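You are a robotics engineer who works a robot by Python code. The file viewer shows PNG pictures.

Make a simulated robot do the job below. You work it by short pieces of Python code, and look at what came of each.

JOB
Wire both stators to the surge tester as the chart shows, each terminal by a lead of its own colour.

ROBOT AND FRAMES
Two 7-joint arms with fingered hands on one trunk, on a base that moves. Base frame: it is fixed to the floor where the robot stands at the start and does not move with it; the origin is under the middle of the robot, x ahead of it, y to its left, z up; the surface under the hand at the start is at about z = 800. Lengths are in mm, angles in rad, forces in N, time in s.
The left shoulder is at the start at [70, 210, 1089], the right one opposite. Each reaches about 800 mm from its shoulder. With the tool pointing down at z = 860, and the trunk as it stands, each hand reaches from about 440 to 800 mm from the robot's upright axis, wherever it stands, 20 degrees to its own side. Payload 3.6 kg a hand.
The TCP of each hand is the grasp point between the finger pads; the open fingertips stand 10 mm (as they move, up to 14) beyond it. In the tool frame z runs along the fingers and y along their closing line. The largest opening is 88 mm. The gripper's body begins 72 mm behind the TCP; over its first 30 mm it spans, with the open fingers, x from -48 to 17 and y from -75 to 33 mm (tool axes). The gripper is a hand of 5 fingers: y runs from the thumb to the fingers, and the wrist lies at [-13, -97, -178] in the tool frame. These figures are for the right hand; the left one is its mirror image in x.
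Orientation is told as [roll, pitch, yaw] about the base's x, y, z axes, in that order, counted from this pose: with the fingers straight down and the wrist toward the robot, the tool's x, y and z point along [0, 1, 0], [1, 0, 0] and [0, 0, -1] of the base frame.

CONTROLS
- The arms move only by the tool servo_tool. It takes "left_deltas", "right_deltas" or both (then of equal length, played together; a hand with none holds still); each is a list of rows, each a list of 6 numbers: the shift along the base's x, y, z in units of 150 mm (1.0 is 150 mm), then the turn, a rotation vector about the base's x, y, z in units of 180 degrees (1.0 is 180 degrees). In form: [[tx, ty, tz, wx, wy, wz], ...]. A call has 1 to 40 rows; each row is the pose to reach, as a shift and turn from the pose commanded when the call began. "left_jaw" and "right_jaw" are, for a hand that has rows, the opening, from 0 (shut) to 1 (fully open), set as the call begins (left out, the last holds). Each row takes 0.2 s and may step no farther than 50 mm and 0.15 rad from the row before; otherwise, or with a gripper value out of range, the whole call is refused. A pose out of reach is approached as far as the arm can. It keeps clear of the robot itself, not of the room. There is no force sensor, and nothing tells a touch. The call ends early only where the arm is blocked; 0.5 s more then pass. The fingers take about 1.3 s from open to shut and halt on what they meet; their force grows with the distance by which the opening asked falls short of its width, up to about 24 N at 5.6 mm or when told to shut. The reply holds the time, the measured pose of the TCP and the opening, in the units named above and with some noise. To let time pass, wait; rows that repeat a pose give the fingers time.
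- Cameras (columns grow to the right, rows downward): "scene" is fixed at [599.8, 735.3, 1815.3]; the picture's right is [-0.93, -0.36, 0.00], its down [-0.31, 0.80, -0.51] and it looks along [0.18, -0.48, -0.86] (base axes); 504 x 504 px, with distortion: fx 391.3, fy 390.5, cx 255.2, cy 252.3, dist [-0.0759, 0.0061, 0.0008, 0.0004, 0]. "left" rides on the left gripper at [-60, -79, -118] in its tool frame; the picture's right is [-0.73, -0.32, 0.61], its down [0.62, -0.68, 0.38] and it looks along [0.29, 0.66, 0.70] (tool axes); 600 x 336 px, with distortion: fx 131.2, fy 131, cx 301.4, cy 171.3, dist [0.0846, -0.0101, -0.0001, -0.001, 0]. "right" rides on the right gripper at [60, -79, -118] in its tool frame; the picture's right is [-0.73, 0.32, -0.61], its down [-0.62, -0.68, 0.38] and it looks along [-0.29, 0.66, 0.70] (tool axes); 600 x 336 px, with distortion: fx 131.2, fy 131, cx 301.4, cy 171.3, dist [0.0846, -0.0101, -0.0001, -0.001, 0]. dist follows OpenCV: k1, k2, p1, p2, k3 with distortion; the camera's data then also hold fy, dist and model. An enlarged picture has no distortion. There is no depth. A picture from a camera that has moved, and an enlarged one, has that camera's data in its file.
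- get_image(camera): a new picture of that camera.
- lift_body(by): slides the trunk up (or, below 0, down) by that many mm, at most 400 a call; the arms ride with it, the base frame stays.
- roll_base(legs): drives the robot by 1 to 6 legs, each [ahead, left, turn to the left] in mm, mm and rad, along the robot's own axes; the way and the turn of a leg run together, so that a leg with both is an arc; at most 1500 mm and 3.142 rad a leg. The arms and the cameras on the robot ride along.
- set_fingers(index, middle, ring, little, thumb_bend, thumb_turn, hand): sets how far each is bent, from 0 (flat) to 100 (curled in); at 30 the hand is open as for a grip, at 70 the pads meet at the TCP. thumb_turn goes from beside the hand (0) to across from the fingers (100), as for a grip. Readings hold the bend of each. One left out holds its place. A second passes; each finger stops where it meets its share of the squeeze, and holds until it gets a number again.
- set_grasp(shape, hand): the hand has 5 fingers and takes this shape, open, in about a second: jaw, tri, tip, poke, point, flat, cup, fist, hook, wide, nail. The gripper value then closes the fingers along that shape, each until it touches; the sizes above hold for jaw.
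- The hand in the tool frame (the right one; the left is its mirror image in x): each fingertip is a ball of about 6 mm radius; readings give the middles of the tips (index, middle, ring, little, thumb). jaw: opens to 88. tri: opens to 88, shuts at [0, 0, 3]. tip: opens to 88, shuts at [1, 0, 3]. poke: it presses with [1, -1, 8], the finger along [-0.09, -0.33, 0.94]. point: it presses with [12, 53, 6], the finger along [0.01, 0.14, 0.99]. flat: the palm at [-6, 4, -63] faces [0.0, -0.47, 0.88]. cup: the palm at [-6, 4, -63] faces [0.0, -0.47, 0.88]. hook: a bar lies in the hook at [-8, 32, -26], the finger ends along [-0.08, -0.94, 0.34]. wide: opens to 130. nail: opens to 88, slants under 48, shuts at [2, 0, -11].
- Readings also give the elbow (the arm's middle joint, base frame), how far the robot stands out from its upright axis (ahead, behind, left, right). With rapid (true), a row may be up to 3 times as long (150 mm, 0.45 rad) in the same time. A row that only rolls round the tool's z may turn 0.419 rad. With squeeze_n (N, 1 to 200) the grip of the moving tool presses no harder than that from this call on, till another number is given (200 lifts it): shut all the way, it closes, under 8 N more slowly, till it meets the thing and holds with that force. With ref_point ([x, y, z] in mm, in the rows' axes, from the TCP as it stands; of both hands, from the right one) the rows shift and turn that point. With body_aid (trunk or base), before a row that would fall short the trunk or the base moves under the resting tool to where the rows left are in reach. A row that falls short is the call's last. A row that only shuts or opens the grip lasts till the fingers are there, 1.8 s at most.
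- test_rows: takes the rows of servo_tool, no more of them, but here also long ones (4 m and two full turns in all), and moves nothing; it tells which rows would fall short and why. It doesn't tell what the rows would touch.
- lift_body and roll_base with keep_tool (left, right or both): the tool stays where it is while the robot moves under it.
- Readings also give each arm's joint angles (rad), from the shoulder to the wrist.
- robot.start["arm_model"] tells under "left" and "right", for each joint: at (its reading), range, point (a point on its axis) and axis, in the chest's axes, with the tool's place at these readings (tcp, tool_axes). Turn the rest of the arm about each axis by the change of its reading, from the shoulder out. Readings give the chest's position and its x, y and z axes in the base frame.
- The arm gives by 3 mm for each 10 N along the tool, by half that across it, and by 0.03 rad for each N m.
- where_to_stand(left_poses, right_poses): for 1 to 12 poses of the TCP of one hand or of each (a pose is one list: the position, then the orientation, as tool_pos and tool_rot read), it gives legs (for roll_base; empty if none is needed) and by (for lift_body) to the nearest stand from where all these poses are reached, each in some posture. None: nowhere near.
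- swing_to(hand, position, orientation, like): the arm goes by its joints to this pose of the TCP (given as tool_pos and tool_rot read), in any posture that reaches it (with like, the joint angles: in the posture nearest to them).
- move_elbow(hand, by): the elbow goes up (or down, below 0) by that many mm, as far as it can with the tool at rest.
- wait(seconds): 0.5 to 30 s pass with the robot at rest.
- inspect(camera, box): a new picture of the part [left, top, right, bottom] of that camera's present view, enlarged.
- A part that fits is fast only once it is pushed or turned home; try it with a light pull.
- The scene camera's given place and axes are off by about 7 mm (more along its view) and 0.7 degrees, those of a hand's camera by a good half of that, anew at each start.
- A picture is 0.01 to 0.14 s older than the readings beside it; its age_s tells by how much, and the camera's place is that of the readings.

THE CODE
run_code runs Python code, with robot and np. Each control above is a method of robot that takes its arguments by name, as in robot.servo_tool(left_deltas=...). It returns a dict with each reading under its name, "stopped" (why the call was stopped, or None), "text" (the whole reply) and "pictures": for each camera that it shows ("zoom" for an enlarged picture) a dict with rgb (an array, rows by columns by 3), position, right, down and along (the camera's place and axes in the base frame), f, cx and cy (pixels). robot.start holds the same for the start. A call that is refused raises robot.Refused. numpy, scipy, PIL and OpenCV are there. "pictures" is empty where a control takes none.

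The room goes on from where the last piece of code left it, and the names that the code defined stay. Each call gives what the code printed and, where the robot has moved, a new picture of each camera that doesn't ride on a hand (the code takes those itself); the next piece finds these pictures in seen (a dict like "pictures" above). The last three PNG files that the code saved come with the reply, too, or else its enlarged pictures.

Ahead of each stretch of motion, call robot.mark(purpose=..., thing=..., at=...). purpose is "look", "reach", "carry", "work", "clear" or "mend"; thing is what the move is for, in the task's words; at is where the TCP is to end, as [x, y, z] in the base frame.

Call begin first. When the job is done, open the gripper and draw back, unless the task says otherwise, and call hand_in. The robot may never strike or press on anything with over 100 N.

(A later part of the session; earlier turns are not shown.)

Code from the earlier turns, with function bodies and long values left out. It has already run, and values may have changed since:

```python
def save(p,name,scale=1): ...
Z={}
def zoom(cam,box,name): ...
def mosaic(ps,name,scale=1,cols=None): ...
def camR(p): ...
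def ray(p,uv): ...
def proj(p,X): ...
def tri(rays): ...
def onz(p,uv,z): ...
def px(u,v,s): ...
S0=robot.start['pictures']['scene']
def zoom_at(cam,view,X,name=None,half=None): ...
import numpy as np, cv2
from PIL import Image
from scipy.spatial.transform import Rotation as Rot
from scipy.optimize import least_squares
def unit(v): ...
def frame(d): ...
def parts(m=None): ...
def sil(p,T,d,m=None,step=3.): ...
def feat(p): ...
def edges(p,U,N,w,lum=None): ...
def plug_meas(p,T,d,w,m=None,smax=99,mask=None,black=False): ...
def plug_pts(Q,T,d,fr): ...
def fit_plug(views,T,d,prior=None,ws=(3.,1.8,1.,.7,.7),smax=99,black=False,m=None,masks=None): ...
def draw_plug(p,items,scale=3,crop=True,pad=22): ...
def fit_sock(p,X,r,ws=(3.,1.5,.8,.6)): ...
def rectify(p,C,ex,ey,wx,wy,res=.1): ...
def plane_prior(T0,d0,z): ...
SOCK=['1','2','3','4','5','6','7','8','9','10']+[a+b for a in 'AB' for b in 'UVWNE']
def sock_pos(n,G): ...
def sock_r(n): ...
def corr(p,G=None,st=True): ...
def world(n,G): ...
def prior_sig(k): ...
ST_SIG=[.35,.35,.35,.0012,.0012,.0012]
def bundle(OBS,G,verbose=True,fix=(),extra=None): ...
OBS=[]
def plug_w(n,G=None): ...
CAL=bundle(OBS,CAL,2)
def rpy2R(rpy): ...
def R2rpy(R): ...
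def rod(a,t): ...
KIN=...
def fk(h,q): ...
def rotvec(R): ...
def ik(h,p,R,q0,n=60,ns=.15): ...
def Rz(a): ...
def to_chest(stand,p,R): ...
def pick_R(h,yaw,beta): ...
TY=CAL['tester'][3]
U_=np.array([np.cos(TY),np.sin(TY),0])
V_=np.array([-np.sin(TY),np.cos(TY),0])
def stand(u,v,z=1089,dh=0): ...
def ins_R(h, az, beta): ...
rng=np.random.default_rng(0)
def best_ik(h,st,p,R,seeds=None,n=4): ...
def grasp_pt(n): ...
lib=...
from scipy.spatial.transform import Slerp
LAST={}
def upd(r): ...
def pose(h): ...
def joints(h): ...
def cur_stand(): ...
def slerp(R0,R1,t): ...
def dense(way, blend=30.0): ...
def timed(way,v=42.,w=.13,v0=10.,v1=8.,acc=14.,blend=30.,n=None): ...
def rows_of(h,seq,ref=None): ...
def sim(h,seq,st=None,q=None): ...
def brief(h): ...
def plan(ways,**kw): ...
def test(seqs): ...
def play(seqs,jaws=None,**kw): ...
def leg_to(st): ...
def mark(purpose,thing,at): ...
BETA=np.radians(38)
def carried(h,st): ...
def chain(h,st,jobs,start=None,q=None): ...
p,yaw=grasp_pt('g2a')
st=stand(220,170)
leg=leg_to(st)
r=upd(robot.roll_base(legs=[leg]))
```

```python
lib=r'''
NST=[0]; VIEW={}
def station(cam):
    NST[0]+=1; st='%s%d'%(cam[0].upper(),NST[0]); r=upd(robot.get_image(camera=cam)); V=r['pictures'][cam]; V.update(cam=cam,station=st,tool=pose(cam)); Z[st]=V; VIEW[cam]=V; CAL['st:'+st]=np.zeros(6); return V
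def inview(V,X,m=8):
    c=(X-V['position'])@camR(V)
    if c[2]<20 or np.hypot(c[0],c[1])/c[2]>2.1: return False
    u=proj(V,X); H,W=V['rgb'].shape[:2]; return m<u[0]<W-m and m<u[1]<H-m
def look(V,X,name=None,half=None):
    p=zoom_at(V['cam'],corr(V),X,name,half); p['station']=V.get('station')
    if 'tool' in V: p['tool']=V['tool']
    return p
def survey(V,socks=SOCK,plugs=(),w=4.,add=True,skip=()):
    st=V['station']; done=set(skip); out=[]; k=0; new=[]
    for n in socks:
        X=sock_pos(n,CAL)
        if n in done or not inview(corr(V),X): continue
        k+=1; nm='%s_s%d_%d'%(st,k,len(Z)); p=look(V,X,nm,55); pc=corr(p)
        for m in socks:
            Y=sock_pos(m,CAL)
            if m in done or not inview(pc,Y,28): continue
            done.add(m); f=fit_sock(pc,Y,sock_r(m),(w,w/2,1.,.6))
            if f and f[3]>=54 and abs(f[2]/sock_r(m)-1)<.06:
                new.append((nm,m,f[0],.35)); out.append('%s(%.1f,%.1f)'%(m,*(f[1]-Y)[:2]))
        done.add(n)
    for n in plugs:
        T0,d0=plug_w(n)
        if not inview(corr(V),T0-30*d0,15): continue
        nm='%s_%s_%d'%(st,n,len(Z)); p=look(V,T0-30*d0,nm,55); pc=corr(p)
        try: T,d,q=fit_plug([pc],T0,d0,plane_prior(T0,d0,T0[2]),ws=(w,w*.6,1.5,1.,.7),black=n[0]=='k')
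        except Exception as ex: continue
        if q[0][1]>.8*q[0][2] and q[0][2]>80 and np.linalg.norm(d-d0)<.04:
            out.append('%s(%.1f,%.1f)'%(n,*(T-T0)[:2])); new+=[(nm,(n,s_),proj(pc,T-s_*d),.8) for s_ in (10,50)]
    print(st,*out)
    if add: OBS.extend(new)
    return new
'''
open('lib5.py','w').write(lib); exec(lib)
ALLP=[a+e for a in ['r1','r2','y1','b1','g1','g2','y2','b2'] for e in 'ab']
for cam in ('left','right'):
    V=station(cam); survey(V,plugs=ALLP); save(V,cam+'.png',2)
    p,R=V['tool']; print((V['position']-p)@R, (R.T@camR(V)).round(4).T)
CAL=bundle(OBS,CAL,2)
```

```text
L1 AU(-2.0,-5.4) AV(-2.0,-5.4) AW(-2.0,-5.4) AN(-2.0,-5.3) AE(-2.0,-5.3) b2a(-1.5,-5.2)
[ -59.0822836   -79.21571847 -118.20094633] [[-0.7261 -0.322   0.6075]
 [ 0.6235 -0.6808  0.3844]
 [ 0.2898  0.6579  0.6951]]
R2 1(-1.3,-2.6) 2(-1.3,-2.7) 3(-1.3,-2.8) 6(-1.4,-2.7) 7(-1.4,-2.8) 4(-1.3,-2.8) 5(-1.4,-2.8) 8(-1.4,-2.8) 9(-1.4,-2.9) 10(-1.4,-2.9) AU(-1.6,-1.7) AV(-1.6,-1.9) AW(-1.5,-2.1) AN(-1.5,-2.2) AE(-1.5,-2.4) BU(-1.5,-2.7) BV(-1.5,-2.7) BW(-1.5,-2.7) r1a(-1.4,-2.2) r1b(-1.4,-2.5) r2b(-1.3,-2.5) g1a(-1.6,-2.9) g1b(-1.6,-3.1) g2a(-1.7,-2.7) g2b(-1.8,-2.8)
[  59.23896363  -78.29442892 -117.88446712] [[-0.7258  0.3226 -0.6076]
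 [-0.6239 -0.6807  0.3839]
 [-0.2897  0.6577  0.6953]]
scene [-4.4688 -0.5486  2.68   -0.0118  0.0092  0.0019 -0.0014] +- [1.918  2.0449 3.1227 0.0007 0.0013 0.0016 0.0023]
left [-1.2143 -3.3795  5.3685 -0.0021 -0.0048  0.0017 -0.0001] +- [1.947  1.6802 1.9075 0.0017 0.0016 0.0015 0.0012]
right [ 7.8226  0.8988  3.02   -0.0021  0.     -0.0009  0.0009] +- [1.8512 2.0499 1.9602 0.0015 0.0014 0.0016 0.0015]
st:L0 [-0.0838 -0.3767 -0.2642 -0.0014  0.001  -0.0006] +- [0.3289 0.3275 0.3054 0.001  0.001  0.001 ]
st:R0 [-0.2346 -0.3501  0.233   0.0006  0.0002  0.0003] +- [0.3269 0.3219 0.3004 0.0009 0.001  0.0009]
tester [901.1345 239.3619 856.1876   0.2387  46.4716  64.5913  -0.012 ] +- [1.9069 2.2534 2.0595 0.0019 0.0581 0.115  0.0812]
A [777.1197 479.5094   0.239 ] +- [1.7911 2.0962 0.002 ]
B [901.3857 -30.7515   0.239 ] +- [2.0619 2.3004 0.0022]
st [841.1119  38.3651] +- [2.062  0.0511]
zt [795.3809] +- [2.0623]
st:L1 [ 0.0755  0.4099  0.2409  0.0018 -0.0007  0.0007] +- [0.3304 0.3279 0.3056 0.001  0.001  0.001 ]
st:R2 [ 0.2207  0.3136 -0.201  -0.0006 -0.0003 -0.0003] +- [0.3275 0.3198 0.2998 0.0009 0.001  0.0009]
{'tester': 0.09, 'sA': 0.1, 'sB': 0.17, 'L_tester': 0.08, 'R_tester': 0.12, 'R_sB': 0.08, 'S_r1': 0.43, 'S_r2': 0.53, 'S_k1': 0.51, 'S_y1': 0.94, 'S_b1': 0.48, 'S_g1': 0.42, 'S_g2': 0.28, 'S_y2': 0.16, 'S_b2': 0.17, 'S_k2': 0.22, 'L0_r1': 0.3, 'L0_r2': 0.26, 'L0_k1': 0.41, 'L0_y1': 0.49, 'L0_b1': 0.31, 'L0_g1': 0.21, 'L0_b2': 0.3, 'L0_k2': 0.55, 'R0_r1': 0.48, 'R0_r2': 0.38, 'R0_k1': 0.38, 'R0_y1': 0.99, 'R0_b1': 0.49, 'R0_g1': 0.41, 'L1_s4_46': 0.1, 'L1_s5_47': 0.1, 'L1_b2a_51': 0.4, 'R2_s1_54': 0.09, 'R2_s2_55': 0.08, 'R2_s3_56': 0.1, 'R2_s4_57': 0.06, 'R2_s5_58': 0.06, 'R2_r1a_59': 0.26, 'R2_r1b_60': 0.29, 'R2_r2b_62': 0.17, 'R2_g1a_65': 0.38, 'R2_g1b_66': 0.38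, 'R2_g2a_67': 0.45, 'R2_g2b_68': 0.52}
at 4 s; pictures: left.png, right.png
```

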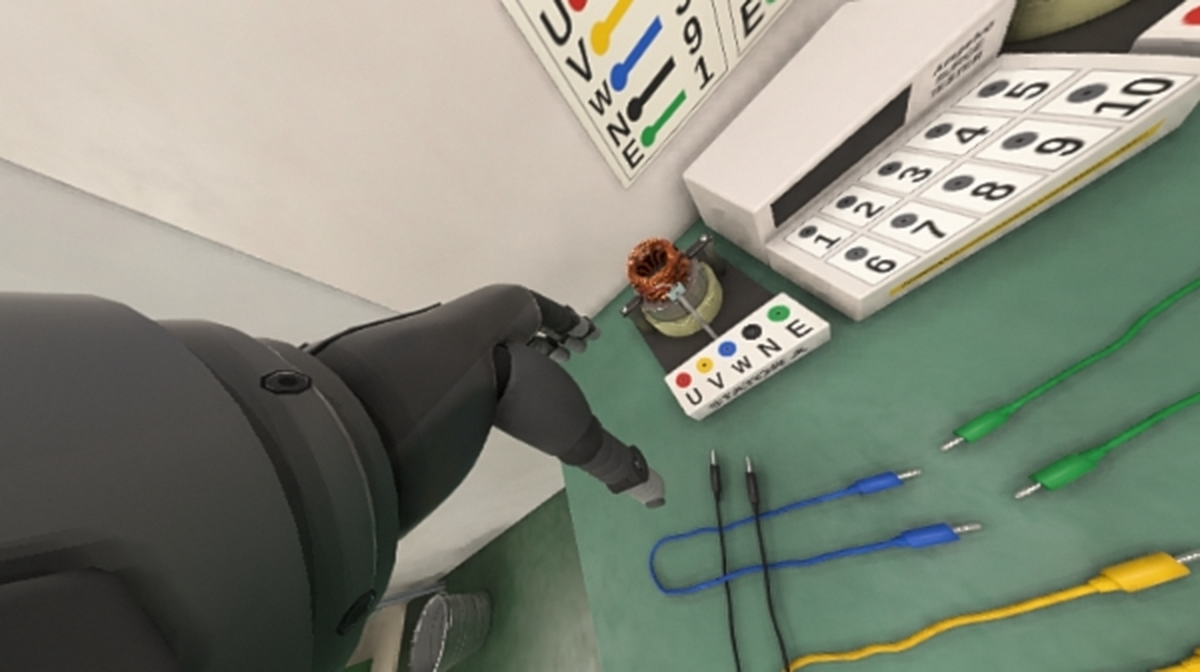

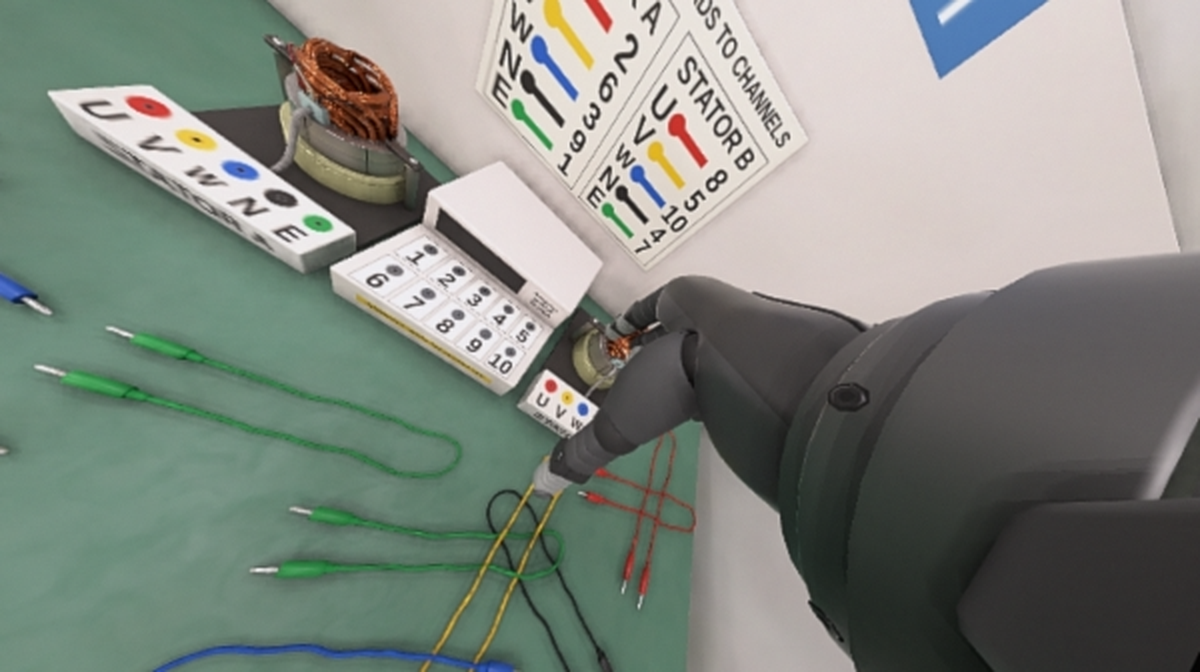

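```python
lib=r'''
BASE=[1]; STBASE={'L0':0,'R0':0}; BORG={}
def baseT(b,G=None):
    G=G or CAL; k='ba:%d'%b
    if k not in G: return np.eye(3),np.zeros(3)
    x,y,t=G[k]; Q=Rz(t); o=BORG[b]; return Q,o+[x,y,0]-Q@o
def corr(p,G=None,st=True):
    G=G or CAL; c=G[p['cam']]; R=p['R_'] if 'R_' in p else p.setdefault('R_',camR(p)); q=dict(p); q.pop('R_'); pos=np.array(p['position'],float)
    pos=pos+R@c[:3]; R=R@rod(c[3:6]/(np.linalg.norm(c[3:6])+1e-12),np.linalg.norm(c[3:6]))
    s_=p.get('station')
    if s_ is not None:
        k='st:%s'%s_
        if st and k in G:
            s=G[k]; pos=pos+s[:3]; R=rod(s[3:]/(np.linalg.norm(s[3:])+1e-12),np.linalg.norm(s[3:]))@R
        Q,t=baseT(STBASE[s_],G); pos=Q@pos+t; R=Q@R
    q.update(position=pos,right=R[:,0],down=R[:,1],along=R[:,2],f=p['f']*(1+c[6]))
    if 'fy' in p: q['fy']=p['fy']*(1+c[6])
    return q
def camR(p): 
    M=np.stack([p['right'],p['down'],p['along']],1); return M@(1.5*np.eye(3)-.5*M.T@M)
def prior_sig(k):
    if k=='scene': return np.array([5,5,8,.009,.009,.009,.003])
    if k in('left','right'): return np.array([3,3,3,.006,.006,.006,.003])
    if k.startswith('st:'): return np.array(ST_SIG)
    if k.startswith('ba:'): return np.array([15,15,.02])
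def new_base():
    BASE[0]+=1; b=BASE[0]; x,y,_=LAST['robot x, y, heading']; BORG[b]=np.array([x,y,0.]); Q,t=baseT(b-1)
    CAL['ba:%d'%b]=np.r_[(Q@BORG[b]+t-BORG[b])[:2],CAL['ba:%d'%(b-1)][2]]
def raw_pose(h): return np.array(LAST[h+'_tool_pos'],float),rpy2R(LAST[h+'_tool_rot'])
def pose(h):
    p,R=raw_pose(h); Q,t=baseT(BASE[0]); return Q@p+t,Q@R
def unworld(p,R):
    Q,t=baseT(BASE[0]); return Q.T@(p-t),Q.T@R
def cur_stand():
    Q,t=baseT(BASE[0]); c=Q@np.array(LAST['chest position'])+t; a=Q@np.array(LAST['chest axes'][0]); return (c[0],c[1],np.arctan2(a[1],a[0]),c[2])
def rows_of(h,seq,ref=None):
    p0,R0=unworld(*(ref or pose(h))); out=[]
    for p,R in seq:
        p,R=unworld(p,R); out.append([float(x) for x in np.r_[(p-p0)/150,Rot.from_matrix(R@R0.T).as_rotvec()/np.pi]])
    return out
def station(cam):
    NST[0]+=1; st='%s%d'%(cam[0].upper(),NST[0]); r=upd(robot.get_image(camera=cam)); V=r['pictures'][cam]; V.update(cam=cam,station=st,tool=raw_pose(cam)); Z[st]=V; VIEW[cam]=V; CAL['st:'+st]=np.zeros(6); STBASE[st]=BASE[0]; return V
'''
open('lib6.py','w').write(lib); exec(lib)
src=open('lib2.py').read(); src=src[src.index('def bundle'):].replace("s={Z[v]['cam'],'st:%s'%Z[v].get('station')}","s={Z[v]['cam'],'st:%s'%Z[v].get('station'),'ba:%s'%STBASE.get(Z[v].get('station'))}").replace("print({v:round(float(np.sqrt((rv(v,H)**2).sum(1).mean())),2) for v in byv})","print({v:e for v in byv for e in [round(float(np.sqrt((rv(v,H)**2).sum(1).mean())),2)] if e>.7})")
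open('lib7.py','w').write(src); exec(src)
STBASE.update(L1=1,R2=1); BORG[1]=np.array([167.7,217.5,0]); CAL['ba:1']=np.zeros(3)
CAL=bundle(OBS,CAL,2)
p,yaw=grasp_pt('g2a'); R=pick_R('right',yaw,BETA)
seqs=plan({'right':[(p+[0,0,60],R)]}); r=test(seqs); print(r['text'])
```

```text
scene [-2.6602  4.9134 -2.9618 -0.0118  0.0096  0.001  -0.0016] +- [2.8484 2.3384 3.3203 0.0007 0.0019 0.0029 0.0023]
left [-2.1339  2.3601  2.5278 -0.0029 -0.0035  0.0012  0.0004] +- [2.0273 1.9896 2.0287 0.0023 0.0019 0.0025 0.0012]
right [ 5.376   3.3066 -0.688  -0.0024 -0.0014 -0.0017 -0.0002] +- [2.0295 2.1018 2.1395 0.0023 0.0018 0.0024 0.0015]
st:L0 [-0.0042 -0.0982 -0.2148 -0.0005  0.0003 -0.0003] +- [0.3333 0.332  0.3057 0.001  0.0011 0.001 ]
st:R0 [-0.0003  0.0691  0.1677  0.001  -0.0002  0.0004] +- [0.3336 0.332  0.3009 0.0009 0.001  0.001 ]
tester [897.2654 243.9863 854.856    0.2394  46.6458  64.8004   0.0144] +- [2.1978 2.4925 2.0727 0.0034 0.0657 0.1208 0.0815]
A [772.6776 484.9053   0.2397] +- [2.4675 2.3365 0.0034]
B [897.727  -27.1923   0.2394] +- [2.1756 2.4777 0.0035]
st [839.6689  38.5025] +- [2.0775 0.0566]
zt [793.8985] +- [2.0787]
st:L1 [-0.0209  0.1486  0.1962  0.0007 -0.0001  0.0004] +- [0.3349 0.3317 0.3058 0.0011 0.0011 0.0011]
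st:R2 [ 0.0217 -0.1462 -0.1342 -0.0011  0.0001 -0.0004] +- [0.3349 0.3317 0.3004 0.0009 0.001  0.001 ]
ba:1 [ 1.5752  4.406  -0.0001] +- [1.2875 1.1415 0.0013]
{'S_y1': 0.83, 'R0_y1': 1.07}
right hand would fall short: row 12 (row 12: joint 1, 2 at its end (1 is at the shoulder); short by 15.0 mm and 0.017 rad; another posture of the arm reaches the last pose; with body_aid the robot looks for a place from which the rows are in reach)
right fingertips at the last pose, as now bent (base frame): [[670.0, 348.0, 860.0], [633.0, 300.0, 887.0], [635.0, 285.0, 884.0], [639.0, 274.0, 883.0], [578.0, 311.0, 860.0]]
at 4 s; pictures: scene
```

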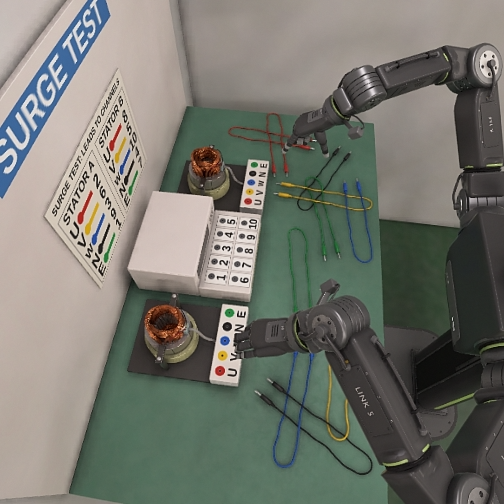

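```python
def uvz(u,v,z): return u*U_+v*V_+[0,0,z]
def sols(h,p,R,st=None,n=30):
    st=st or cur_stand(); pc,Rc=to_chest(st,p,R); out=[]
    for _ in range(n):
        q,e,m,P=ik(h,pc,Rc,rng.uniform(*KIN[h]['rng'].T),60,.05)
        if e<2: out.append((round(m,2),q.round(2),(Rz(st[2])@P[3]+[st[0],st[1],st[3]]).round()))
    return sorted(out,key=lambda t:-t[0])
for s_ in sols('right',p+[0,0,60],R)[:12]: print(s_)
Rl=pick_R('left',grasp_pt('b2a')[1],BETA)
for pk in (uvz(560,540,980),uvz(600,600,1000),uvz(560,620,960)):
    seqs=plan({'left':[(pk,Rl)]}); print(sim('left',seqs['left']),test(seqs)['text'][:200])
```

```text
(np.float64(0.41), array([ 1.  ,  0.74, -1.26,  2.1 ,  0.73, -0.91,  1.49]), array([ 535., -101.,  965.]))
(np.float64(0.41), array([ 1.38,  0.76, -1.69,  2.1 ,  0.67, -0.73,  1.8 ]), array([ 560., -101., 1041.]))
(np.float64(0.4), array([ 0.83,  0.68, -1.05,  2.1 ,  0.73, -1.02,  1.36]), array([518., -92., 928.]))
(np.float64(0.35), array([ 0.76,  0.64, -0.97,  2.1 , -2.42,  1.06, -1.85]), array([510., -86., 912.]))
(np.float64(0.35), array([ 1.83,  0.62, -2.22,  2.1 ,  0.4 , -0.52,  2.37]), array([ 574.,  -65., 1140.]))
(np.float64(0.27), array([ 0.65,  0.57, -0.83,  2.1 ,  0.71, -1.14,  1.19]), array([494., -72., 887.]))
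(np.float64(0.24), array([ 0.61,  0.54, -0.79,  2.1 ,  0.7 , -1.17,  1.16]), array([488., -66., 878.]))
(np.float64(0.21), array([ 0.58,  0.51, -0.74,  2.1 ,  0.69, -1.2 ,  1.12]), array([481., -59., 868.]))
(np.float64(0.17), array([ 0.52,  0.45, -0.67,  2.1 ,  0.67, -1.25,  1.06]), array([471., -47., 855.]))
(np.float64(0.14), array([ 1.82,  0.63, -2.2 ,  2.1 , -2.72,  0.52, -0.79]), array([ 574.,  -67., 1138.]))
(np.float64(0.13), array([ 1.82,  0.63, -2.21,  2.1 , -2.73,  0.52, -0.78]), array([ 574.,  -66., 1139.]))
(np.float64(0.13), array([ 0.49,  0.41, -0.63,  2.1 ,  0.66, -1.28,  1.01]), array([463., -38., 847.]))
{'err': np.float64(0.0), 'margin': np.float64(0.06), 'end': np.float64(0.31), 'elbow_min': 1048, 'q': array([ 1.92071043,  2.01893819, -1.71741943,  2.11935011,  2.1055451 , -1.10257202,  0.16443169])} every row is in reach
left fingertips at the last pose, as now bent (base frame): [[463.0, 655.0, 982.0], [462.0, 666.0, 972.0], [460.0, 678.0, 966.0], [456.0, 698.0, 971.0], [364.0, 646.0, 979.0]]
{'err': np.float64(0.0), 'margin': np.float64(0.06), 'end': np.float64(0.21), 'elbow_min': 1065, 'q': array([ 1.92418406,  1.86033756, -1.69156368,  1.8017669 ,  2.18991993, -1.20628479,  0.02918272])} every row is in reach
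left fingertips at the last pose, as now bent (base frame): [[487.0, 723.0, 1002.0], [487.0, 733.0, 992.0], [485.0, 746.0, 986.0], [480.0, 766.0, 991.0], [388.0, 714.0, 999.0]]
{'err': np.float64(0.0), 'margin': np.float64(0.06), 'end': np.float64(0.22), 'elbow_min': 1053, 'q': array([ 1.85668164,  1.99357504, -1.72853523,  1.82549326,  2.22819627, -1.19362698, -0.12982433])} every row is in reach
left fingertips at the last pose, as now bent (base frame): [[444.0, 733.0, 962.0], [443.0, 743.0, 952.0], [441.0, 756.0, 946.0], [437.0, 776.0, 951.0], [345.0, 724.0, 959.0]]
at 4 s; pictures: scene
```

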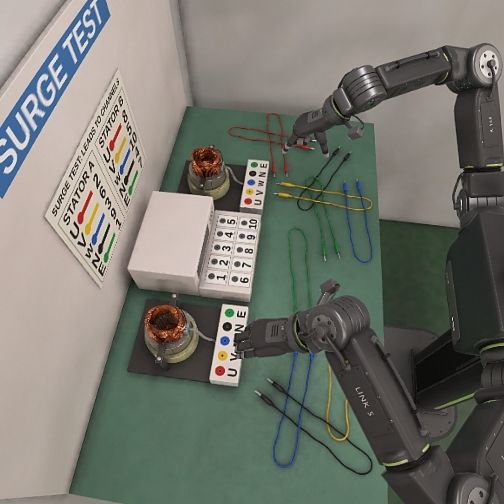

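```python
pk=uvz(590,560,990); mark('clear','left hand out of the way',pk)
play(plan({'left':[(pk,Rl)]}))
p,yaw=grasp_pt('g2a'); R=pick_R('right',yaw,BETA); mark('reach','green lead, first plug',p)
def swing(h,p,R,like=None):
    pr,Rr=unworld(p,R); r=upd(robot.swing_to(hand=h,position=[float(x) for x in pr],orientation=[float(x) for x in R2rpy(Rr)],**({'like':[float(x) for x in like]} if like is not None else {})))
    print('off',(pose(h)[0]-p).round(1),rotvec(pose(h)[1]@R.T).round(3)); brief(h); return r
swing('right',p+[0,0,75]-20*plug_w('g2a')[1],R,[1.3,.76,-1.6,2.1,.68,-.77,1.73])
for cam in ('left','right'):
    V=station(cam); survey(V,plugs=ALLP,w=5); save(V,cam+'.png',2)
CAL=bundle(OBS,CAL,2)
```

```text
rows 10 off [1.3 2.  0.7] [-0.002 -0.001  0.006] left t 6.1 p [441.64262735 685.96641848 990.7       ] w 87.5 tips [-5.4, 48.8, 1.7] [0.1, -50.2, 0.9] elbow [53.0, 708.5, 1049.1] q [ 2.02  1.92 -1.77  1.98  2.11 -1.15  0.16] chest z 1086.4 stopped None
off [ 0.1  1.2 -0.2] [ 0.001 -0.001  0.001]
right t 9.2 p [634.78893407 316.13837168 874.7       ] w 88.4 tips [-0.2, 48.9, 1.4] [-0.3, -49.4, 1.2] elbow [544.6, -124.8, 1027.9] q [ 1.29  0.84 -1.54  2.13  0.78 -0.77  1.63] chest z 1090.1 stopped None
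L3 1(4.6,-5.9) 3(5.4,-6.5) 6(4.4,-6.1) 7(4.8,-6.4) 8(5.2,-6.6) AU(2.9,-5.2) AV(2.9,-5.4) AW(3.3,-5.2) AN(3.5,-5.3) AE(3.6,-5.6) g1b(4.6,-8.6) y2a(3.4,-5.1) y2b(3.5,-6.4) b2a(3.9,-5.4) b2b(3.6,-5.4)
R4 AE(5.7,1.4) AU(4.5,5.3) AV(4.8,4.3) AW(5.1,3.3) AN(5.4,2.4) g2b(0.8,-1.8) b2a(0.9,0.3) b2b(0.3,-0.3)
scene [-0.4561  0.485   1.0396 -0.0118  0.0087  0.0003 -0.0022] +- [2.2276 1.3843 2.5515 0.0006 0.0013 0.0015 0.0022]
left [-0.7188 -1.0876  1.4015 -0.0031 -0.0044  0.0008  0.    ] +- [1.0334 1.5302 1.2287 0.0011 0.0013 0.0013 0.0011]
right [ 8.8052  3.5243  0.5885 -0.0018 -0.0017 -0.002   0.0005] +- [1.0644 1.5384 1.2104 0.0013 0.0011 0.0012 0.0012]
st:L0 [ 0.1622 -0.2314 -0.1927 -0.001   0.0003 -0.0001] +- [0.324  0.3284 0.2906 0.0009 0.0009 0.001 ]
st:R0 [-0.1635  0.2272  0.3894  0.0012 -0.0004  0.001 ] +- [0.3244 0.3282 0.2929 0.0009 0.0009 0.001 ]
tester [897.0356 240.2291 857.664    0.2405  46.4865  64.5864  -0.0083] +- [2.0358 0.9654 0.7579 0.0018 0.0564 0.1066 0.0782]
A [772.6233 480.111    0.2405] +- [2.0727 0.9283 0.0018]
B [897.7835 -30.0335   0.2404] +- [2.0596 0.9584 0.0021]
st [842.5295  38.369 ] +- [0.7496 0.0472]
zt [796.7998] +- [0.7508]
st:L1 [ 0.2501 -0.3183  0.2142 -0.0016 -0.0014  0.0001] +- [0.3178 0.3207 0.2967 0.001  0.0009 0.0009]
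st:R2 [ 0.1606 -0.6991  0.1313 -0.0016 -0.001   0.0006] +- [0.3207 0.3085 0.2811 0.0008 0.0009 0.0008]
ba:1 [-0.8234  4.5154 -0.001 ] +- [0.805  0.9008 0.0011]
st:L3 [-0.3683  0.4103 -0.3916  0.003   0.001  -0.0003] +- [0.3158 0.3303 0.3194 0.0009 0.0009 0.0009]
st:R4 [-0.0429  0.6095 -0.1438 -0.0001  0.0019 -0.0005] +- [0.3173 0.3275 0.3176 0.001  0.001  0.0009]
{'S_y1': 0.9, 'R0_y1': 1.03, 'L3_g1b_81': 1.0, 'L3_y2a_84': 0.99, 'L3_y2b_85': 0.77, 'L3_b2a_86': 0.78, 'R4_g2b_95': 1.96, 'R4_b2a_97': 1.01, 'R4_b2b_98': 1.27}
at 9 s; pictures: scene, left.png, right.png
```

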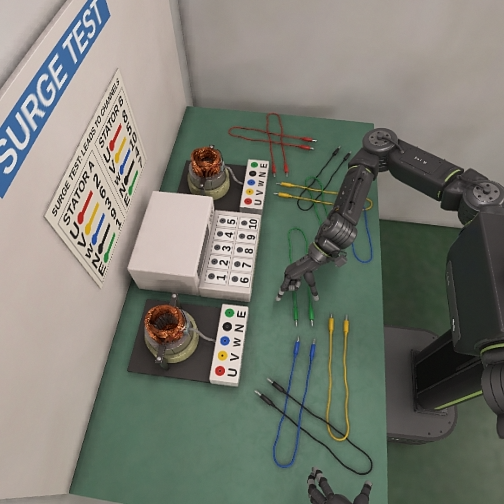

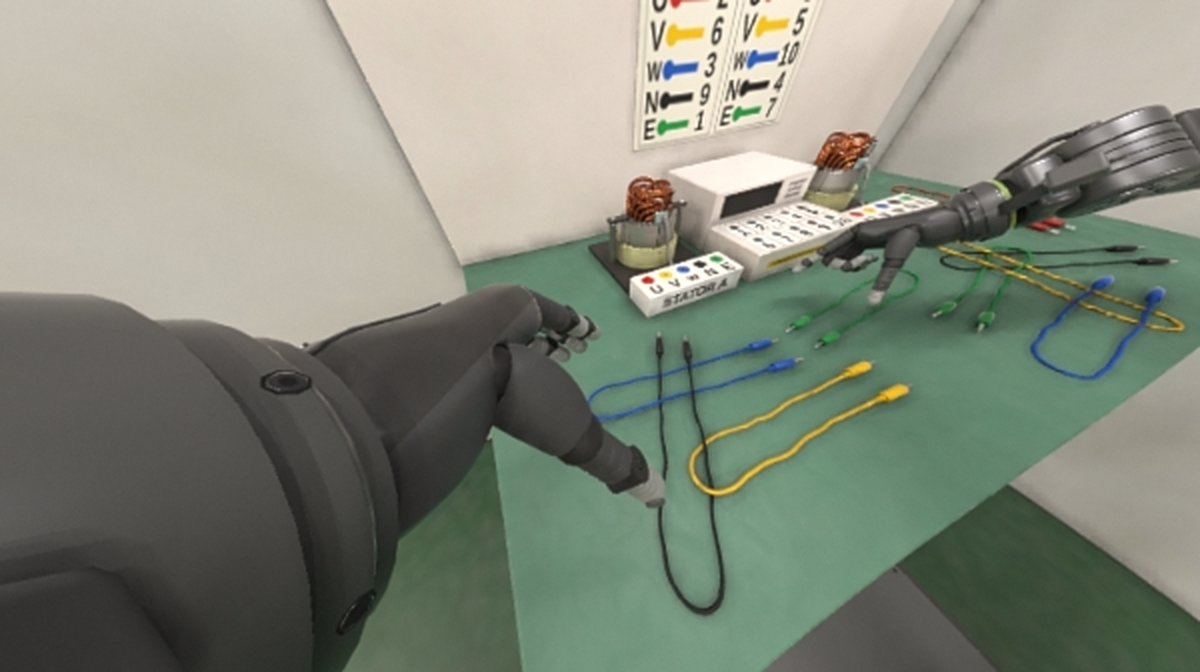

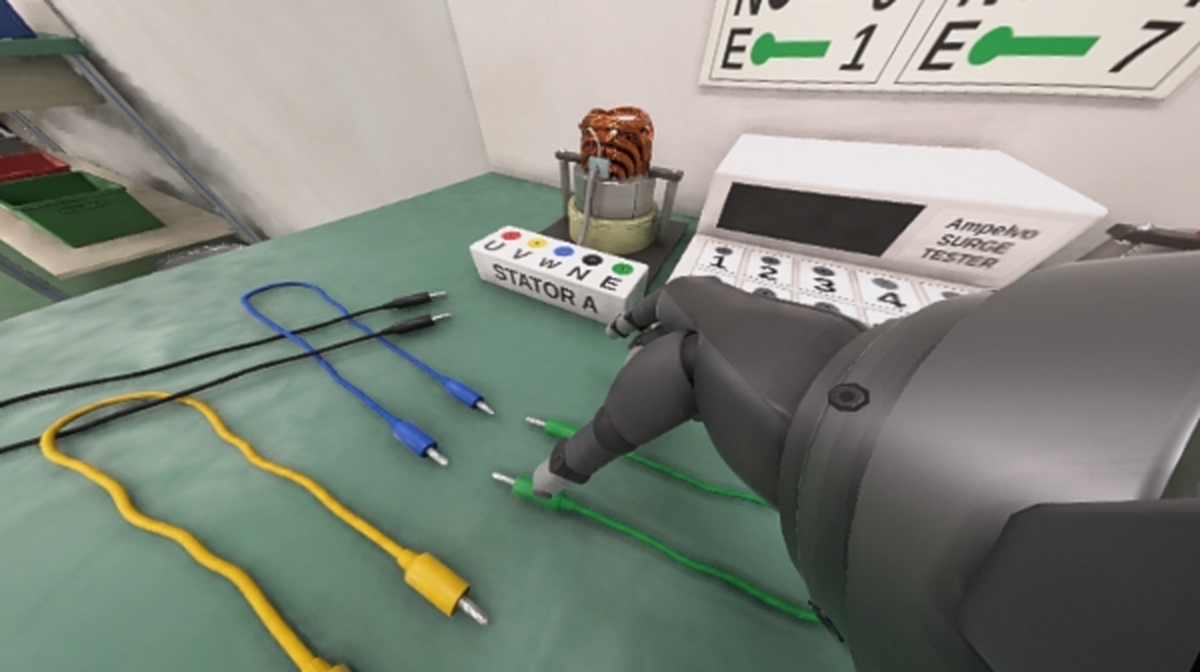

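```python
ST_SIG=[1.,1.,1.,.003,.003,.003]
CAL=bundle(OBS,CAL,2)
SC=S0; SC['station']=None
def tips_w(h):
    p,R=pose(h); return p+np.array(LAST[h+'_fingertips'])@R.T
def ball_overlay(pc,Xs,r=6.,scale=3,half=45):
    ims=[]
    for X in Xs:
        I=cv2.resize(pc['rgb'],None,fx=scale,fy=scale,interpolation=cv2.INTER_CUBIC); v=unit(X-pc['position']); a,b=frame(v)
        th=np.linspace(0,6.283,40); U=(proj(pc,X+r*(np.outer(np.cos(th),a)+np.outer(np.sin(th),b)))+.5)*scale-.5
        for u in U: cv2.circle(I,(int(round(u[0])),int(round(u[1]))),1,(255,0,255),-1)
        c=U.mean(0); ims.append(cv2.getRectSubPix(I,(2*half*scale,2*half*scale),(float(round(c[0])),float(round(c[1])))))
    return ims
TW=tips_w('right'); ims=[]
for V in (SC,VIEW['left'],VIEW['right']):
    for k in (0,4):
        p=look(V,TW[k],'tip_%s_%d'%(V['cam'],k),35 if V is SC else 45); ims+=ball_overlay(corr(p),[TW[k]],half=60)
mosaic(ims,'a.png',1,2)
```

```text
scene [-1.079   2.0394 -2.5097 -0.0119  0.009   0.0008 -0.002 ] +- [2.6441 1.9017 2.8991 0.0007 0.0018 0.0025 0.0022]
left [-1.4641  0.5089  0.7855 -0.0026 -0.0036  0.0013 -0.0005] +- [1.4229 1.7421 1.5581 0.0021 0.0023 0.0024 0.0012]
right [ 7.9107  4.2192 -0.3242 -0.0029 -0.0012 -0.0012  0.0004] +- [1.4476 1.7953 1.629  0.0022 0.0021 0.0023 0.0014]
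st:L0 [ 0.3875 -0.3207 -0.498  -0.0006  0.0004  0.0003] +- [0.8744 0.8798 0.6832 0.0019 0.002  0.0023]
st:R0 [-0.395   0.1951  0.8044  0.001  -0.0005  0.0015] +- [0.8806 0.8775 0.6912 0.0018 0.0019 0.0022]
tester [897.2553 241.5625 856.4574   0.2399  46.6375  64.8011  -0.0066] +- [2.192  1.8492 1.2938 0.0029 0.062  0.1149 0.0794]
A [772.5742 482.3496   0.2401] +- [2.3726 1.6934 0.0029]
B [897.8229 -29.5609   0.2399] +- [2.2017 1.8412 0.0031]
st [841.2821  38.4988] +- [1.2876 0.0525]
zt [795.4841] +- [1.2823]
st:L1 [ 0.5678 -0.4841  0.0218 -0.0017 -0.0015  0.0001] +- [0.8495 0.8671 0.6992 0.0023 0.0023 0.002 ]
st:R2 [ 0.2196 -1.5286  0.4517 -0.0012 -0.0008  0.0009] +- [0.8135 0.7512 0.6737 0.0018 0.002  0.0019]
ba:1 [-0.0727  5.8433 -0.0004] +- [1.4597 1.4298 0.0023]
st:L3 [-0.9158  1.0504 -0.2963  0.0035  0.001  -0.0003] +- [0.8253 0.8663 0.7945 0.0019 0.0019 0.0019]
st:R4 [ 0.128   0.9883 -0.4306 -0.0009  0.0028 -0.0009] +- [0.7823 0.8253 0.7831 0.0019 0.0021 0.002 ]
{'S_y1': 0.82, 'R0_y1': 1.06, 'L3_y2a_84': 1.21, 'R4_g2b_95': 1.31, 'R4_b2a_97': 0.9, 'R4_b2b_98': 0.83}
at 9 s; pictures: a.png
```

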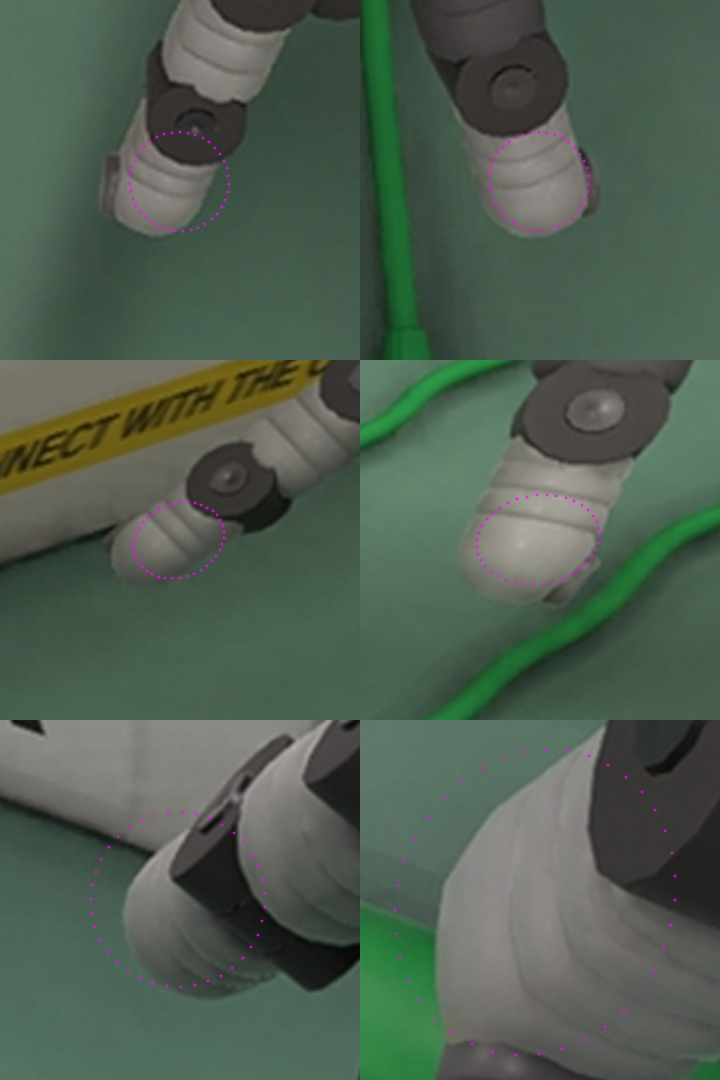

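```python
Z['L0']['tool']=(np.array(robot.start['left_tool_pos']),rpy2R(robot.start['left_tool_rot'])); Z['R0']['tool']=(np.array(robot.start['right_tool_pos']),rpy2R(robot.start['right_tool_rot']))
MOUNT={}
def nominal(verbose=False):
    acc=[];Rs=[]
    for s_ in STBASE:
        V=Z[s_]; p,R=V['tool']; m=(V['position']-p)@R; Rm=R.T@camR(V)
        if V['cam']=='left': m=m*[-1,1,1]; Rm=np.diag([-1,1,1])@Rm@np.diag([-1,1,1])
        acc.append(m); Rs.append(Rm)
        if verbose: print(s_,m.round(2),Rot.from_matrix(Rm).as_rotvec().round(4))
    m=np.mean(acc,0); Rm=Rot.from_matrix(Rs).mean().as_matrix()
    MOUNT['right']=(m,Rm); MOUNT['left']=(m*[-1,1,1],np.diag([-1,1,1])@Rm@np.diag([-1,1,1]))
nominal(True)
def tool_at(s_,G=None):
    G=G or CAL; V=Z[s_]; H=dict(G); H[V['cam']]=np.zeros(7); c=corr(V,H); m,Rm=MOUNT[V['cam']]; R=camR(c)@Rm.T; return c['position']-R@m,R
def fit_ball(pc,X,r,dirv,arc=95,ws=(3,1.5,.8,.5),free_r=True):
    X=np.array(X,float); v=unit(X-pc['position']); a=unit(dirv-(dirv@v)*v); b=np.cross(v,a); th=np.radians(np.linspace(-arc,arc,50)); C=np.outer(np.cos(th),a)+np.outer(np.sin(th),b); r0=r
    for wmm in ws:
        U=proj(pc,X+r*C); N=proj(pc,X+(r+1)*C)-U; k=np.linalg.norm(N,axis=1); t=np.gradient(U,axis=0); n=np.stack([t[:,1],-t[:,0]],1); n/=np.linalg.norm(n,axis=1)[:,None]; N=n*np.sign((n*N).sum(1))[:,None]
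        o,g=edges(pc,U,N,max(2,wmm*k.mean()),np.full(50,.7)); ok=g>.02; E=U+o[:,None]*N
        res=lambda x:np.r_[((proj(pc,X+x[0]*a+x[1]*b+(r+x[2])*C)-E)*N).sum(1)[ok],(r+x[2]-r0)/(.15 if free_r else .01)]
        s=least_squares(res,np.zeros(3),loss='cauchy',f_scale=max(.6,wmm*k.mean()/4)); X=X+s.x[0]*a+s.x[1]*b; r+=s.x[2]
    return X,r,int((abs(res(np.zeros(3))[:-1])<1).sum())
p_,R_=pose('right'); ims=[]; TB={}
for cam in ('scene','left','right'):
    for k,dv,r0 in ((0,[0,.45,.9],5.7),(4,[0,-.3,.95],6.2)):
        pc=corr(Z['tip_%s_%d'%(cam,k)]); X,r_,n=fit_ball(pc,TW[k],r0,R_@np.array(dv)); print(cam,k,((X-TW[k])@R_).round(1),round(r_,2),n); TB[cam,k]=(pc,X)
        ims+=ball_overlay(pc,[X],r_,half=60)
mosaic(ims,'a.png',1,2)
for k in (0,4):
    X,e=tri([ray(TB[c,k][0],proj(*TB[c,k])) for c in ('scene','left','right')]); print(k,((X-tool_at('R4')[0])@tool_at('R4')[1]).round(1),e,LAST['right_fingertips'][k])
```

```text
L0 [  59.92  -78.66 -118.7 ] [-0.691   0.7941  2.3753]
R0 [  59.4   -79.48 -117.48] [-0.6907  0.7958  2.3762]
L1 [  59.08  -79.22 -118.2 ] [-0.687   0.7981  2.3751]
R2 [  59.24  -78.29 -117.88] [-0.687   0.7975  2.3746]
L3 [  58.79  -79.69 -118.75] [-0.6841  0.7975  2.376 ]
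R4 [  59.29  -78.35 -117.12] [-0.6878  0.7958  2.374 ]
scene 0 [-0.1  3.1  0.2] 6.43 45
scene 4 [-0.2  0.5 -0.3] 7.14 46
left 0 [0.2 2.1 2.9] 5.75 47
left 4 [-0.3 -0.2  1.5] 7.21 43
right 0 [-2.1 -0.2 -0.7] 5.58 46
right 4 [-2.8 -0.2 -1.2] 6.95 35
0 [-3.8 51.2  1.6] [0.2, 0.2, 0.1] [-0.2, 48.9, 1.4]
4 [ -4.2 -50.    0.5] [0.4, 0.2, 0.3] [-0.3, -49.4, 1.2]
at 9 s; pictures: a.png
```

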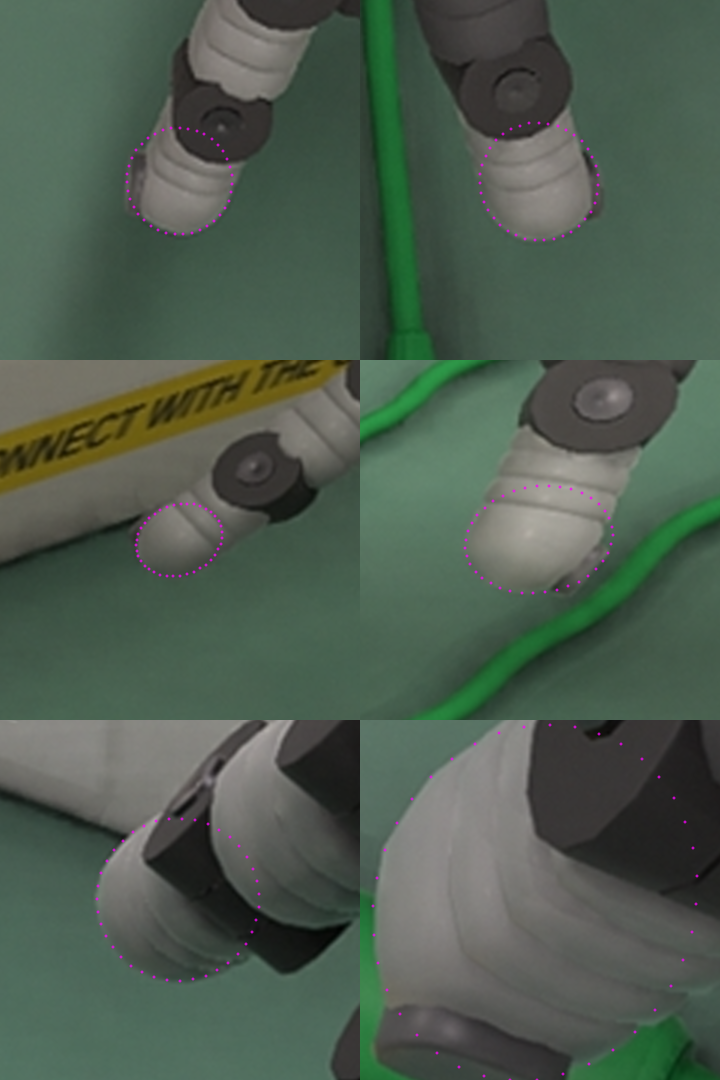

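```python
TIPS=[]
def tip_true(t,k): return np.array(t)+[0,1.5 if k==0 else -1.2,0]
def extra(H):
    if not TIPS: return np.zeros(0)
    out=[]; cache={}
    for nm,s_,t in TIPS:
        if s_ not in cache: cache[s_]=tool_at(s_,H)
        p,R=cache[s_]; out.append((H['pt:'+nm]-p-R@t)/.6)
    return np.concatenate(out)
for k in (0,4):
    nm='R4tip%d'%k; CAL['pt:'+nm]=TB['right',k][1].copy(); TIPS.append((nm,'R4',tip_true(LAST['right_fingertips'][k],k)))
    for c in ('scene','left','right'): OBS.append(('tip_%s_%d'%(c,k),nm,proj(*TB[c,k]),{'scene':1.,'left':1.,'right':2.5}[c]))
OBS=[o for o in OBS if o[0]!='R4_g2b_95']
CAL=bundle(OBS,CAL,2,extra=extra)
print('true tool vs reading',(tool_at('R4')[0]-pose('right')[0]).round(2),rotvec(tool_at('R4')[1]@pose('right')[1].T).round(4))
V=VIEW['right']; T0,d0=plug_w('g2a'); p=look(V,T0-25*d0,None,50); Image.fromarray(draw_plug(corr(p),[(T0,d0)],2,False)).save('a.png')
```

```text
scene [-0.739   3.4501 -2.464  -0.012   0.0088  0.0009 -0.0024] +- [2.4388 1.6098 2.8357 0.0007 0.0016 0.0023 0.0022]
left [-2.8499  1.8434  0.4181 -0.0025 -0.0039  0.0014 -0.0003] +- [1.0887 1.1306 1.1245 0.002  0.0022 0.0023 0.0012]
right [ 5.1604  2.8606 -1.4716 -0.0022 -0.0013 -0.0008  0.0008] +- [0.5535 0.5926 0.6505 0.002  0.002  0.0022 0.0013]
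st:L0 [ 0.4422  0.0583 -0.9028 -0.0007  0.0003  0.0004] +- [0.8708 0.8463 0.6581 0.0019 0.002  0.0022]
st:R0 [-0.4221 -0.2224  1.2422  0.0004 -0.0004  0.0012] +- [0.8741 0.8442 0.656  0.0018 0.0019 0.0022]
tester [896.1654 243.5886 857.189    0.2399  46.5716  64.7213  -0.0128] +- [1.5243 1.5213 0.7767 0.0027 0.0592 0.1123 0.0792]
A [771.6491 484.0397   0.2401] +- [1.9522 1.4387 0.0027]
B [896.7388 -27.1594   0.2399] +- [1.2211 1.4496 0.0029]
st [842.0151  38.4469] +- [0.7732 0.0506]
zt [796.2502] +- [0.7669]
st:L1 [ 0.5212 -0.281  -0.222  -0.0012 -0.0011  0.0003] +- [0.8458 0.8598 0.6793 0.0023 0.0023 0.002 ]
st:R2 [ 0.1813 -1.854   1.0118 -0.0019 -0.0006  0.0006] +- [0.8094 0.7115 0.626  0.0017 0.002  0.0019]
ba:1 [ 0.4847  5.4893 -0.0003] +- [1.3875 1.3625 0.0023]
st:L3 [-1.0682  1.162   0.5088  0.0032  0.0007 -0.0003] +- [0.8129 0.8076 0.7204 0.0019 0.0019 0.0019]
st:R4 [ 0.3679  0.9973 -1.5632 -0.0017  0.0026 -0.001 ] +- [0.7601 0.6939 0.6637 0.0019 0.0021 0.002 ]
{'S_y1': 0.84, 'R0_y1': 1.04, 'L3_y2a_84': 1.27, 'R4_b2a_97': 0.95, 'R4_b2b_98': 0.94, 'tip_left_0': 0.74, 'tip_right_0': 0.82, 'tip_scene_4': 0.86, 'tip_right_4': 3.32}
true tool vs reading [ 0.44  1.47 -2.52] [-0.0022  0.0021  0.0002]
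at 9 s; pictures: a.png
```

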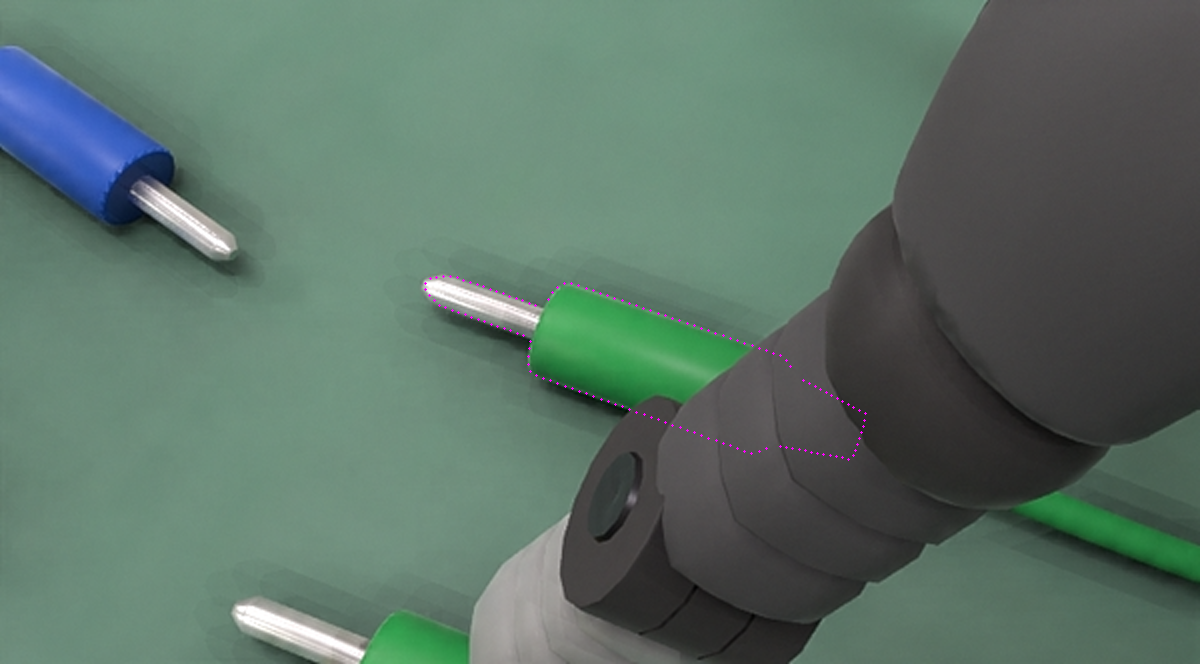

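```python
def rel_plan(h,ref,way,**kw): return timed([ref]+way,**kw)
def go(h,way,ref=None,jaw=None,sq=None,hold=0,**kw):
    ref=ref or pose(h); seq=timed([ref]+way,**kw); seq+=[seq[-1]]*hold; a={h+'_deltas':rows_of(h,seq,ref)}; p0,R0=pose(h)
    if jaw is not None: a[h+'_jaw']=float(jaw)
    if sq is not None: a['squeeze_n']=sq
    upd(robot.servo_tool(**a)); p,R=pose(h)
    print('rows',len(seq),'off',((p-p0)-(seq[-1][0]-ref[0])).round(1),rotvec(R@R0.T@ref[1]@seq[-1][1].T).round(3),end=' '); brief(h)
def brief(h):
    p,R=pose(h); print(h,'t',LAST['time_s'],'p',p.round(1),'w',LAST[h+'_gripper_width'],'tips',LAST[h+'_fingertips'][0],LAST[h+'_fingertips'][4],'elbow',np.round(LAST[h+'_elbow']),'q',np.round(joints(h),2),'chest z',LAST['chest position'][2],'stopped',LAST['stopped'])
pg,yaw=grasp_pt('g2a'); Rg=pick_R('right',yaw,BETA); tcp=pg-Rg@[0,0,2.5]
go('right',[(tcp+[0,0,18],Rg)],ref=tool_at('R4'),jaw=.3)
print(LAST['right_fingertips'],LAST['right_bend'])
V=station('right'); save(V,'b.png',2); survey(V,plugs=['b2a','b2b','y2a','y2b'],w=3)
p=look(V,pg,None,50); save(p,'a.png',2)
p=look(SC,pg,None,35); save(p,'c.png',2)
```

```text
rows 4 off [-2.6 -1.9 -2.2] [-0.001  0.002  0.001] right t 11.1 p [624.2 328.  822.6] w 24.2 tips [-0.3, 19.4, 3.8] [-0.1, -18.6, 1.5] elbow [ 540. -114.  992.] q [ 1.15  0.78 -1.54  2.08  0.61 -0.74  1.68] chest z 1090.1 stopped None
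[[-0.3, 19.4, 3.8], [-7.6, -4.0, -39.0], [-21.6, -5.9, -46.1], [-30.3, -6.5, -52.1], [-0.1, -18.6, 1.5]] [58.0, 93.0, 95.0, 96.0, 60.0, 100.0]
R5 b2a(-0.4,2.7) b2b(-1.3,2.4)
at 11 s; pictures: scene, b.png, a.png, c.png
```

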